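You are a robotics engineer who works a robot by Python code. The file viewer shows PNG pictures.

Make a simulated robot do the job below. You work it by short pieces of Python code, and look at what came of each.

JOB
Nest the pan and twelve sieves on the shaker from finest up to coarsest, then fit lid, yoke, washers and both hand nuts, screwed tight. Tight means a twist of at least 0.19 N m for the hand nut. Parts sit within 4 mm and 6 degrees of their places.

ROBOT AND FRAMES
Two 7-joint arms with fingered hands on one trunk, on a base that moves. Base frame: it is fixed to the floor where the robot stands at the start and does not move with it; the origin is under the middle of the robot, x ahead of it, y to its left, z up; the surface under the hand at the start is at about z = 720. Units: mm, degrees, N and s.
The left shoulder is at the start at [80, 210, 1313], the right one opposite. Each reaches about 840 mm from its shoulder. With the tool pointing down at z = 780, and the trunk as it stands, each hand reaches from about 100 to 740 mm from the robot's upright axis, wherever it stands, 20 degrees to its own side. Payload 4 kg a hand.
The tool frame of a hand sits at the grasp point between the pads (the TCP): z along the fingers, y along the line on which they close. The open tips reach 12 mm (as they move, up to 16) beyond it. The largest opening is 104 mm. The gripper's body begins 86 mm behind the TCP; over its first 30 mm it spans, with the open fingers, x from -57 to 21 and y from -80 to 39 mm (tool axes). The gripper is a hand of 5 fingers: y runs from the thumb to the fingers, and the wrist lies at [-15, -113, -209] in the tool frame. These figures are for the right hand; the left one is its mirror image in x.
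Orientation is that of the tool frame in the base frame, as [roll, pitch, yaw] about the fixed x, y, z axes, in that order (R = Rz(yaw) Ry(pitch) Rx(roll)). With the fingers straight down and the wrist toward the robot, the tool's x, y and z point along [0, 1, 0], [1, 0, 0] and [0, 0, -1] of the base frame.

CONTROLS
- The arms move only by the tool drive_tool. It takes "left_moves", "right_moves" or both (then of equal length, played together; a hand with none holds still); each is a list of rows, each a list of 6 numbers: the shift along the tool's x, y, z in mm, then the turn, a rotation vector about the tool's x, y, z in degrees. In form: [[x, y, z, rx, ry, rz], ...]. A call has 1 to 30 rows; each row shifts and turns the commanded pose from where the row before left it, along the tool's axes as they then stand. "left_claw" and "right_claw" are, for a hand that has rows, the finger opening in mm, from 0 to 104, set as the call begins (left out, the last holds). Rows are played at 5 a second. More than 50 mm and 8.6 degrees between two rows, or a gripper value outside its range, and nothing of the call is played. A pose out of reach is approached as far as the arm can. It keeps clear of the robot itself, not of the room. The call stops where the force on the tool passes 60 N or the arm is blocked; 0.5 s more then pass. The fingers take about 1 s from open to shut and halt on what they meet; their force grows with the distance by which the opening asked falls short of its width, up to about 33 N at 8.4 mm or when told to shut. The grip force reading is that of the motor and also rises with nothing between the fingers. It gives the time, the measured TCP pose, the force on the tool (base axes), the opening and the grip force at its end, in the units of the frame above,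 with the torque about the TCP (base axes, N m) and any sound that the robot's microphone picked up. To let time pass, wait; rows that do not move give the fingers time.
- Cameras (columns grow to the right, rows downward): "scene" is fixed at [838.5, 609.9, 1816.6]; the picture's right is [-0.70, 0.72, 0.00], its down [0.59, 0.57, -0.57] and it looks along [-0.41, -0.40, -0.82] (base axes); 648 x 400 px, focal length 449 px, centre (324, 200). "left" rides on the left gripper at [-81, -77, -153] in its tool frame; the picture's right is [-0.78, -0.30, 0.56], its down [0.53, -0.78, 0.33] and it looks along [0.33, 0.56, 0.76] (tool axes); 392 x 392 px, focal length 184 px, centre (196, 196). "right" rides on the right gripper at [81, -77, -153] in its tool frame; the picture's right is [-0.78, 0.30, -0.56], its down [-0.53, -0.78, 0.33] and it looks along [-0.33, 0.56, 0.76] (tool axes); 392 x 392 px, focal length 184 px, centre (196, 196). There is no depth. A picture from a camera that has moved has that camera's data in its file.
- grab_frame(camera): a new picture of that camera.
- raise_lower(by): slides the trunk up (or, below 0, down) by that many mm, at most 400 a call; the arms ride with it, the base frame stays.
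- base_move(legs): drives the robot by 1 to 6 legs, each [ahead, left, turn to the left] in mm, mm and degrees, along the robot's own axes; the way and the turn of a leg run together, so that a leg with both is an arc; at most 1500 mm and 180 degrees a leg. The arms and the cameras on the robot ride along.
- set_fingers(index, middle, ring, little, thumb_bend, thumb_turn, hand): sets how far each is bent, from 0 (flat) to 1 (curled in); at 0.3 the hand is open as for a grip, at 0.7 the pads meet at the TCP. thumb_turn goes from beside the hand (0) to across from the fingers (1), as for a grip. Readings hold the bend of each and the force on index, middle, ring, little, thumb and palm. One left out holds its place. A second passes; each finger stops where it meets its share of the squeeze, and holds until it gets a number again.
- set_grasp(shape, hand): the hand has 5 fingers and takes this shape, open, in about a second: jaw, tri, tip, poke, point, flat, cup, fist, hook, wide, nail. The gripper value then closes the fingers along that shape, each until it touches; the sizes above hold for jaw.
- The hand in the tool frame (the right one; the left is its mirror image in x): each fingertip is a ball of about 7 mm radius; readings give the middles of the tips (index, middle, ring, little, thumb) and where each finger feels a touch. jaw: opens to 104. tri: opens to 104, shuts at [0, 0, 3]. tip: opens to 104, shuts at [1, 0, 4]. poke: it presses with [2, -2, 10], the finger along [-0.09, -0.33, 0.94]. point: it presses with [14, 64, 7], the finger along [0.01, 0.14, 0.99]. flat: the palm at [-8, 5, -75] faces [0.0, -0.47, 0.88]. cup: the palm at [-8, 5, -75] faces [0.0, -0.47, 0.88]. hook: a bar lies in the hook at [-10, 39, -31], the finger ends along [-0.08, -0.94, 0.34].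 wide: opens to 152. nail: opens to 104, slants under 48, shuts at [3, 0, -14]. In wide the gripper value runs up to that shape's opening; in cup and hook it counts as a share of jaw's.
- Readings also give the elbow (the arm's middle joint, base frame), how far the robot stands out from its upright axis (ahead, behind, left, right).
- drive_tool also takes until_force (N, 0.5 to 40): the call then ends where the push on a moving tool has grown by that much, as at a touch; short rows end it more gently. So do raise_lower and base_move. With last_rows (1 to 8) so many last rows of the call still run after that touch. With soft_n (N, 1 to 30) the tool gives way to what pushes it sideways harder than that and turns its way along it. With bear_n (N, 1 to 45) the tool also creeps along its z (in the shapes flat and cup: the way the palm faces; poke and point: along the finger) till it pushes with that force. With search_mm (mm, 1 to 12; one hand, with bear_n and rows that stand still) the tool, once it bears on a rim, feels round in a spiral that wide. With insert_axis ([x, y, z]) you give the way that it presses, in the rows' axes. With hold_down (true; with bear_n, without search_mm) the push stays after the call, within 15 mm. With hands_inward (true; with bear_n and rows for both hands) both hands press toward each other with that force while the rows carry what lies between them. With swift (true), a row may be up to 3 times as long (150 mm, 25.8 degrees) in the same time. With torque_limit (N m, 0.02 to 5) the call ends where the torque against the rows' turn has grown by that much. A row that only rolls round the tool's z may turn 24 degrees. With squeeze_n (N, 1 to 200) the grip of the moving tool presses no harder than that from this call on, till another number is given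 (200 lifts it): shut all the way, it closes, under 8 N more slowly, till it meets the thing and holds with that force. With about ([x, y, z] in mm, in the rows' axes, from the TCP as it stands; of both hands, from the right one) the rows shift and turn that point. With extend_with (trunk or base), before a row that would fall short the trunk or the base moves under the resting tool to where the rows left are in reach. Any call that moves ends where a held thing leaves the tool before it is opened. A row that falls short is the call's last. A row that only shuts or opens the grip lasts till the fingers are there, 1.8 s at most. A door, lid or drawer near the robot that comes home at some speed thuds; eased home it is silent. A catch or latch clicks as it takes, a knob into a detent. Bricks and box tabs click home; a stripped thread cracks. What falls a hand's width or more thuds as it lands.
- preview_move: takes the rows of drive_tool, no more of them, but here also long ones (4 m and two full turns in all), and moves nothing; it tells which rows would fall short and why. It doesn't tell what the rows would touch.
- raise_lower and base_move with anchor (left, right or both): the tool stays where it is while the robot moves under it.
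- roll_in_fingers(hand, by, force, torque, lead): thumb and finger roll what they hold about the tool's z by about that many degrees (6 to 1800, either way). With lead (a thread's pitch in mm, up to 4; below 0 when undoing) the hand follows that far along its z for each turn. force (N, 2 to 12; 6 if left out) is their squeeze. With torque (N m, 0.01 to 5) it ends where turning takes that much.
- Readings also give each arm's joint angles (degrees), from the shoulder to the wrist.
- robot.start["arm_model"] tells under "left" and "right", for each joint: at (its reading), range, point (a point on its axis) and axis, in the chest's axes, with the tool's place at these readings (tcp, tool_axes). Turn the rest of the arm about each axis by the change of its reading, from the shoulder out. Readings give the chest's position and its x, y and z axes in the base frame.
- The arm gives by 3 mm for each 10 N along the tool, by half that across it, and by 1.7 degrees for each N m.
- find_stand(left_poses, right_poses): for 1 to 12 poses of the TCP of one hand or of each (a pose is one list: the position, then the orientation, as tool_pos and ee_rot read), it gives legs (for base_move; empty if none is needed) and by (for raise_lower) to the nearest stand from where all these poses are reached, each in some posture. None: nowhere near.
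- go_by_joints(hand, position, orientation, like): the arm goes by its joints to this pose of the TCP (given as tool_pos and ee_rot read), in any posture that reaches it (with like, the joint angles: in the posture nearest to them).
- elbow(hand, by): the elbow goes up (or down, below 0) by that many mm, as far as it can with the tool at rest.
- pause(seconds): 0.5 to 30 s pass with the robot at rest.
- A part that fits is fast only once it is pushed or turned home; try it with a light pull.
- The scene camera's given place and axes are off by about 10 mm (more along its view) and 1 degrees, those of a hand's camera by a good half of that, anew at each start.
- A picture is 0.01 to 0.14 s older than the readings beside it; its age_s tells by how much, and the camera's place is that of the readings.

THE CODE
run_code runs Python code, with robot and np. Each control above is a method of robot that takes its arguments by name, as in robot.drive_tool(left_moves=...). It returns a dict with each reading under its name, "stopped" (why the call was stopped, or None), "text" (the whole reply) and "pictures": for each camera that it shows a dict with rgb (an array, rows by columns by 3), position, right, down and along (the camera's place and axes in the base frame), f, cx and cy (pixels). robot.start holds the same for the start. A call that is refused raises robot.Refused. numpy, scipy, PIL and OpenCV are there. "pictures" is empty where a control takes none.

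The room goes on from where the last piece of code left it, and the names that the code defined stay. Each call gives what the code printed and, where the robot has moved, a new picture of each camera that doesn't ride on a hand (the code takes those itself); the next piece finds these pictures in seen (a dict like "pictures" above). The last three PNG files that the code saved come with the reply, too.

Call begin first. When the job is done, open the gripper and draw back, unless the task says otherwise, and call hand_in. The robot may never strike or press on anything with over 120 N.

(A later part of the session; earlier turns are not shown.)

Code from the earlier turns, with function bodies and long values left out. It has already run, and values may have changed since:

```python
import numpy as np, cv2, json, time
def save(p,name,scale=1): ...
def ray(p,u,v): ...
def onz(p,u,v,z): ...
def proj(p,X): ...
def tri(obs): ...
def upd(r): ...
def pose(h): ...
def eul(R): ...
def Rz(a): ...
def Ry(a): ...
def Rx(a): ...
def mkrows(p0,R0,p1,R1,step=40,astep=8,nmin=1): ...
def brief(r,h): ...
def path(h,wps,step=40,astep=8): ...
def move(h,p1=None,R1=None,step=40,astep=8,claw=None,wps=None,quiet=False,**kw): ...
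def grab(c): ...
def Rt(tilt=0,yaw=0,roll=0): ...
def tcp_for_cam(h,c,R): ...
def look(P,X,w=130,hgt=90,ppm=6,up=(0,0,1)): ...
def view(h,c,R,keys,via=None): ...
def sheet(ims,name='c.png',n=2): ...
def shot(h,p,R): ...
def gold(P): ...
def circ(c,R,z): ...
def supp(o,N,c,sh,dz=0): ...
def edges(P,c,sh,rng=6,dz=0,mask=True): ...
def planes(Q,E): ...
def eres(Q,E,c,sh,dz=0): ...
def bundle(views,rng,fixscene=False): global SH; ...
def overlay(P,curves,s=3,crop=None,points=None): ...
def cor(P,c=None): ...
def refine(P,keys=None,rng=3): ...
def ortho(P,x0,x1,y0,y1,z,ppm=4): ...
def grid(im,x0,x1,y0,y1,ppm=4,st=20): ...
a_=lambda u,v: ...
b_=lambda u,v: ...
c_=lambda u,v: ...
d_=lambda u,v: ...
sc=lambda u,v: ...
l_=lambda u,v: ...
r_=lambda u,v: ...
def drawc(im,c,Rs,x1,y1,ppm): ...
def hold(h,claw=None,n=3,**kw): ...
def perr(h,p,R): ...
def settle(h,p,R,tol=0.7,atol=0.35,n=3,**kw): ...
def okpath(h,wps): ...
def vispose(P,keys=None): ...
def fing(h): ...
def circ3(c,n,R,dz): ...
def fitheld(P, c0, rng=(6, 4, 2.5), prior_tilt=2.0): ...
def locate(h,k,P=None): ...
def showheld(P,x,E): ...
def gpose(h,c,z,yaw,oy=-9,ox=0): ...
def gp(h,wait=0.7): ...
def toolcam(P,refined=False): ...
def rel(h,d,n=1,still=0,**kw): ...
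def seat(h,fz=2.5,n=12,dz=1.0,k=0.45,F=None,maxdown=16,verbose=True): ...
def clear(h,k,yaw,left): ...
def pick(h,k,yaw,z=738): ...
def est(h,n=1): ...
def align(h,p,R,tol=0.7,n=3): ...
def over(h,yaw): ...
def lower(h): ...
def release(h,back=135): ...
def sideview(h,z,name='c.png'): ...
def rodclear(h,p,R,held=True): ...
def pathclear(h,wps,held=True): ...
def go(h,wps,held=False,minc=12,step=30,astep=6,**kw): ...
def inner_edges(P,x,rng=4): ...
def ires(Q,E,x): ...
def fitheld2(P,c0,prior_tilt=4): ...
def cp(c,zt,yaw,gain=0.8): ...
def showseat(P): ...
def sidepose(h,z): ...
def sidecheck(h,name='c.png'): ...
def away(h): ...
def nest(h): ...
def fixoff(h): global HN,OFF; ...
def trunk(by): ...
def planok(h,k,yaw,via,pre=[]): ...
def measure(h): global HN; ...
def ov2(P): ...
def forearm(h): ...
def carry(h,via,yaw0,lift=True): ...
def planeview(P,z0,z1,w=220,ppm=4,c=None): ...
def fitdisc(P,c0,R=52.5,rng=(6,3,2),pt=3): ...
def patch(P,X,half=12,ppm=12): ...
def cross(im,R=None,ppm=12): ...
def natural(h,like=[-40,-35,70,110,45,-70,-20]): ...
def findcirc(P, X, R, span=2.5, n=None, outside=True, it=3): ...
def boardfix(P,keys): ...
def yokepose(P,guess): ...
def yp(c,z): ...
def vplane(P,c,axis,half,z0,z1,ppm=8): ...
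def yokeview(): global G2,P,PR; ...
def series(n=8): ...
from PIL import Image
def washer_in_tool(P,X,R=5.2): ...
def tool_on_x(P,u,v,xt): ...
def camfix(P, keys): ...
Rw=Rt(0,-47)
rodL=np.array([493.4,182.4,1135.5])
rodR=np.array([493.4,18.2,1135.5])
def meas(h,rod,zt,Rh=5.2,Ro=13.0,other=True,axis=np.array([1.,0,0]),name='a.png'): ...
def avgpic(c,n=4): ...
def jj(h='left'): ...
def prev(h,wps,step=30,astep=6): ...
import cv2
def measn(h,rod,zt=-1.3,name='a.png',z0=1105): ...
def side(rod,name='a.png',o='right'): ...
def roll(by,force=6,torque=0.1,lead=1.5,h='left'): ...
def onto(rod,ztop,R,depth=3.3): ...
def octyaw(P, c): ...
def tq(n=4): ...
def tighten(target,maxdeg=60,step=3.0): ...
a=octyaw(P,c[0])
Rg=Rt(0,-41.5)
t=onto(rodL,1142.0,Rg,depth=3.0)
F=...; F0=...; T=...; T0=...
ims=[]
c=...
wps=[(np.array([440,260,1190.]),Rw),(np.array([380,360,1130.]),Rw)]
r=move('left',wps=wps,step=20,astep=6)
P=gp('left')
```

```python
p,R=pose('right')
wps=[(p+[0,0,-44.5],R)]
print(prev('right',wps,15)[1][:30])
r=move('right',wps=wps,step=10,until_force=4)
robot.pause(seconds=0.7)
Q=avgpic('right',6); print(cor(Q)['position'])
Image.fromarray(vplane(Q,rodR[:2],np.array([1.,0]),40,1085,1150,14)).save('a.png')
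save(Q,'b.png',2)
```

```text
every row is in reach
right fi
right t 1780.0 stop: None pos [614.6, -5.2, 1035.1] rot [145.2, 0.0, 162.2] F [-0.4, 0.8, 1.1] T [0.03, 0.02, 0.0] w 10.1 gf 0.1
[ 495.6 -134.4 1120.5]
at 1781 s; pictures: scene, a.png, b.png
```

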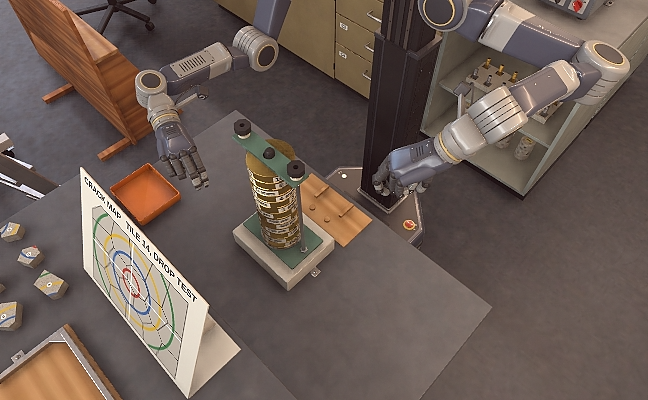

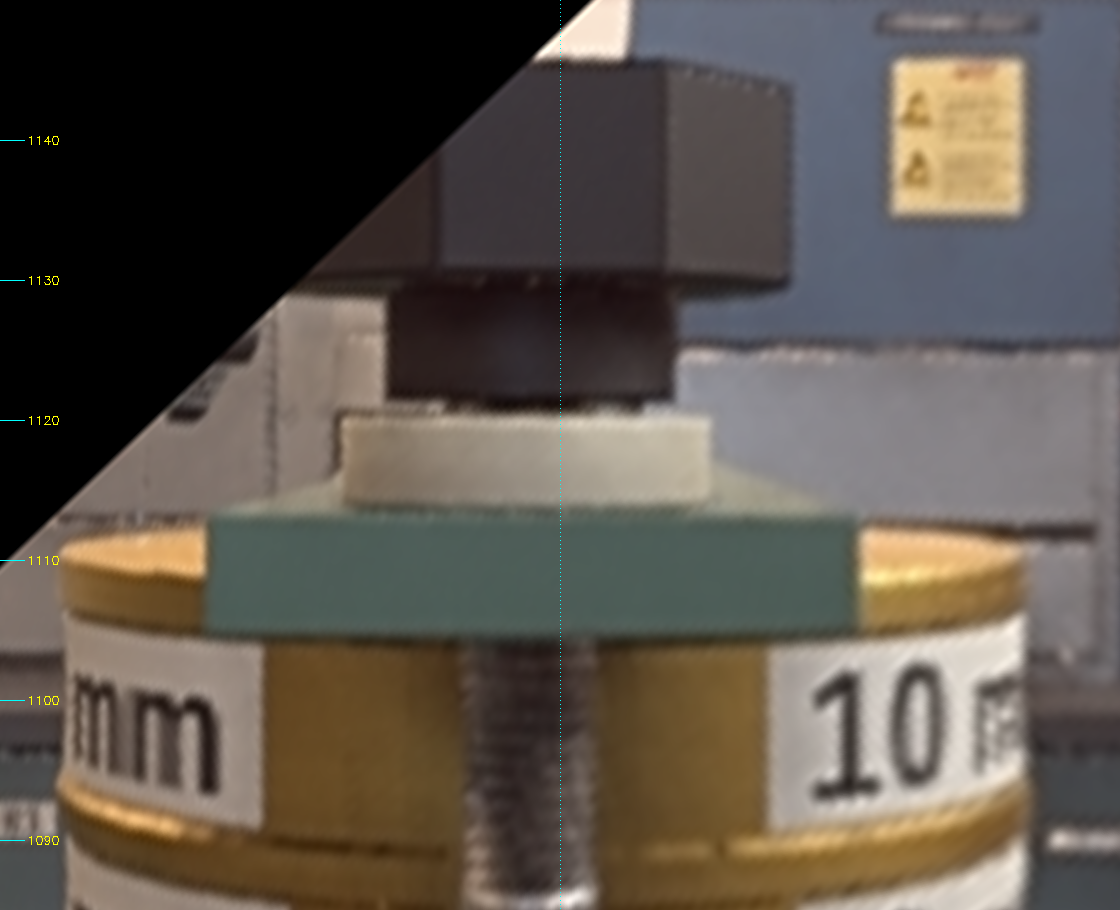

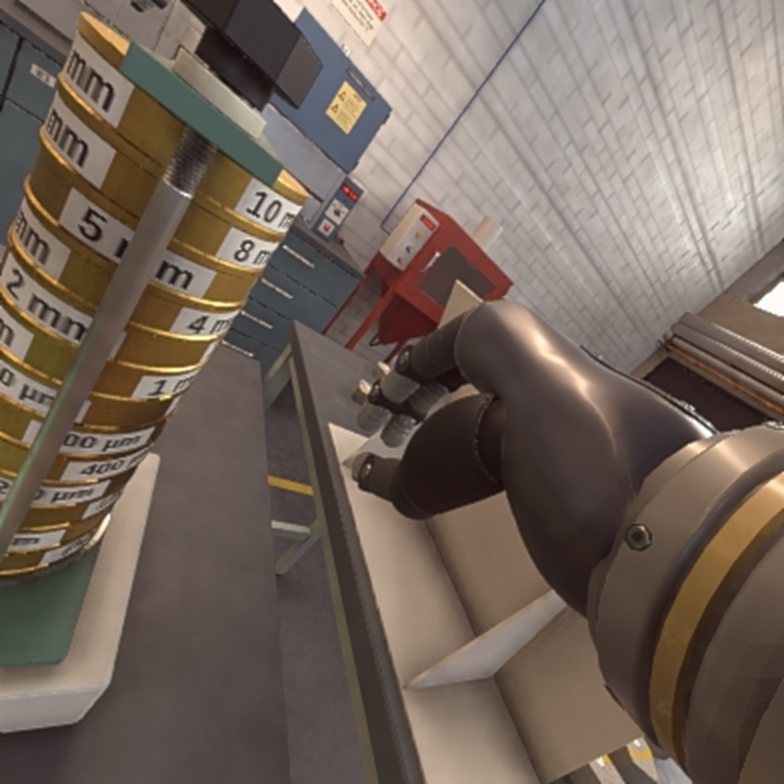

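```python
p,R=pose('right')
wps=[(np.array([615,-150,1060.]),R),(np.array([500,-300,1080.]),Rt(20,40)),(np.array([400,-340,1060.]),Rt(10,30))]
pv=prev('right',wps,25); print(pv[1][:60], pathclear('right',wps,held=False))
if 'every row' in pv[1]:
    r=move('right',wps=wps,step=25,astep=6)
    r=hold('right',claw=90,n=5); r=hold('left',claw=90,n=5)
    jj('right'); jj('left')
r=upd(robot.pause(seconds=2))
S=grab('scene'); Image.fromarray(S['rgb']).crop((200,95,380,305)).resize((900,1050),Image.LANCZOS).save('a.png')
save(grab('left'),'b.png',2); save(grab('right'),'c.png',2)
```

```text
every row is in reach
right fingertips at the last pose, as  [92, 162, 264]
right t 1785.1 stop: None pos [400.0, -342.0, 1059.0] rot [169.9, 0.0, 120.2] F [0.2, 1.8, 0.1] T [0.01, -0.03, 0.0] w 10.1 gf 0.0
[38.9, 18.9, 10.8, 110.9, 46.7, -110.7, -55.0] [144.2, -256.5, 1039.5] [ 400.  -341.8 1059.1]
[98.2, 79.2, -79.8, 105.1, 106.5, -74.3, -42.5] [21.2, 495.2, 1269.6] [ 377.6  359.9 1127.7]
at 1791 s; pictures: scene, a.png, b.png, c.png
```

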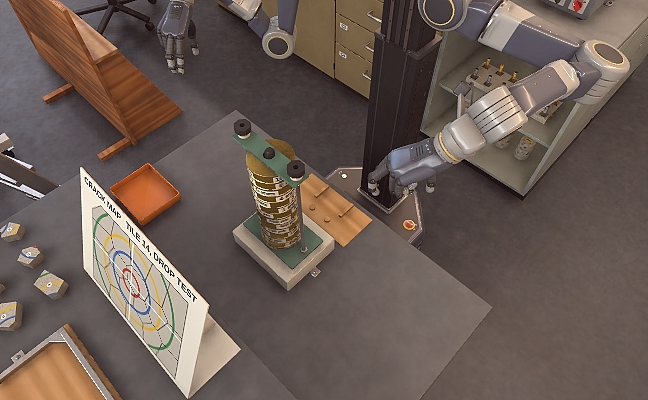

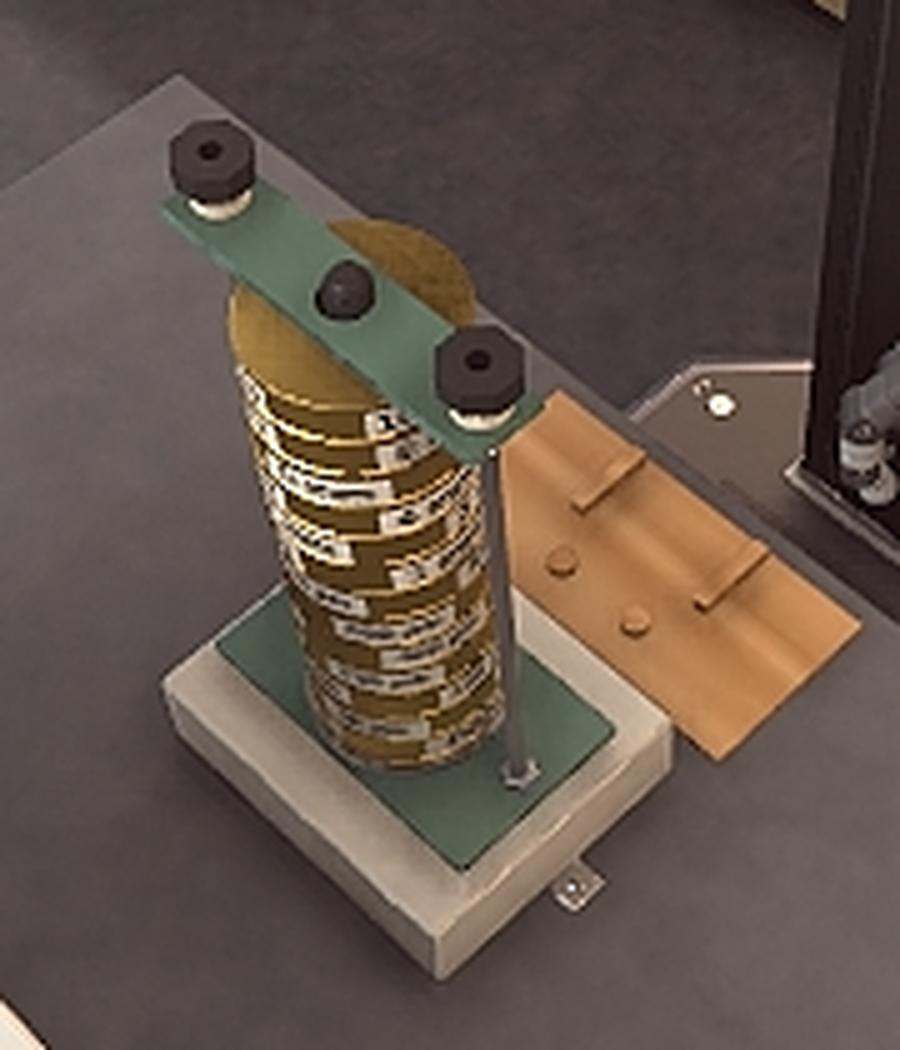

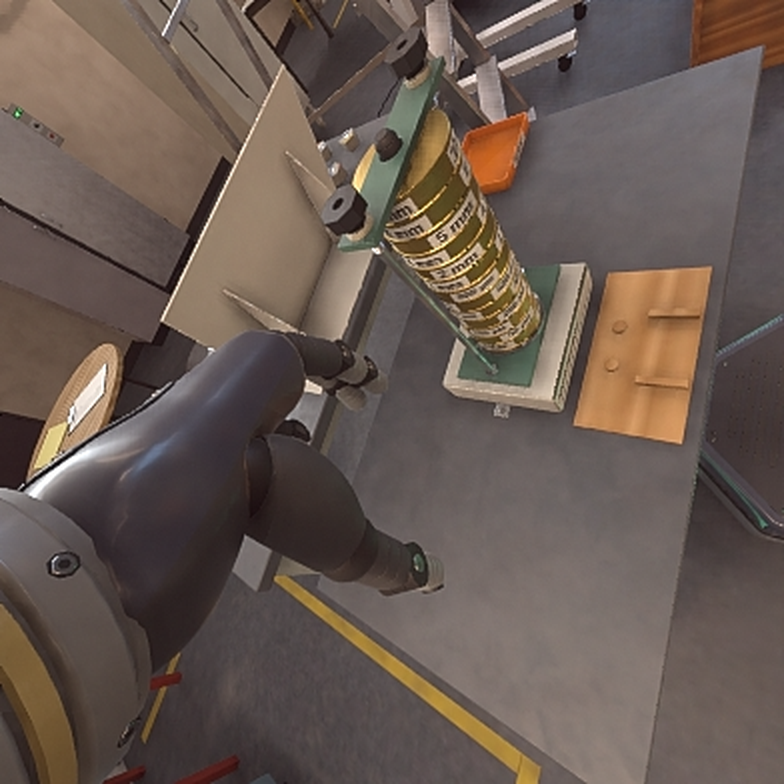

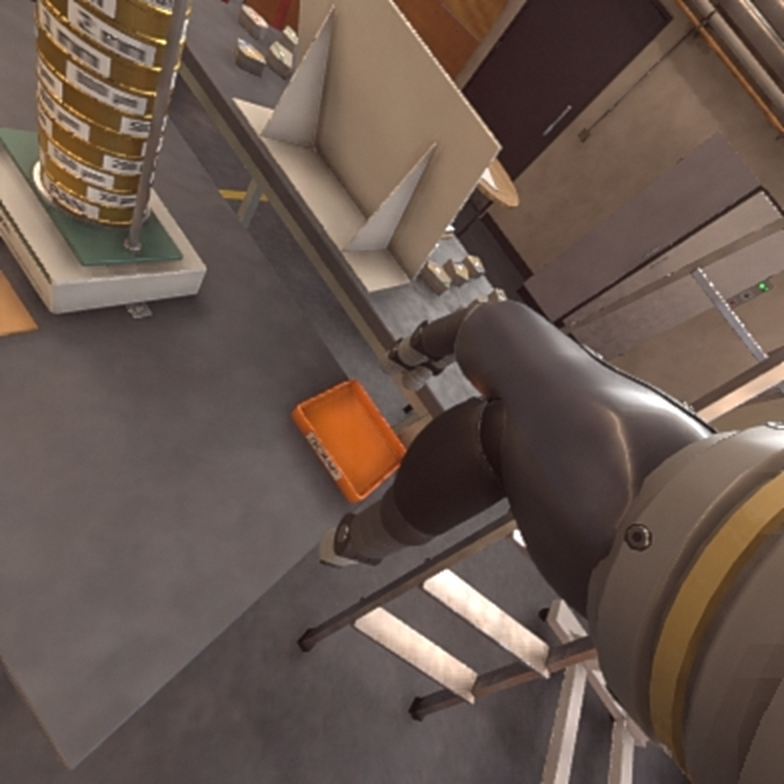

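Request:
hand_in()

```text
Handed in.
```

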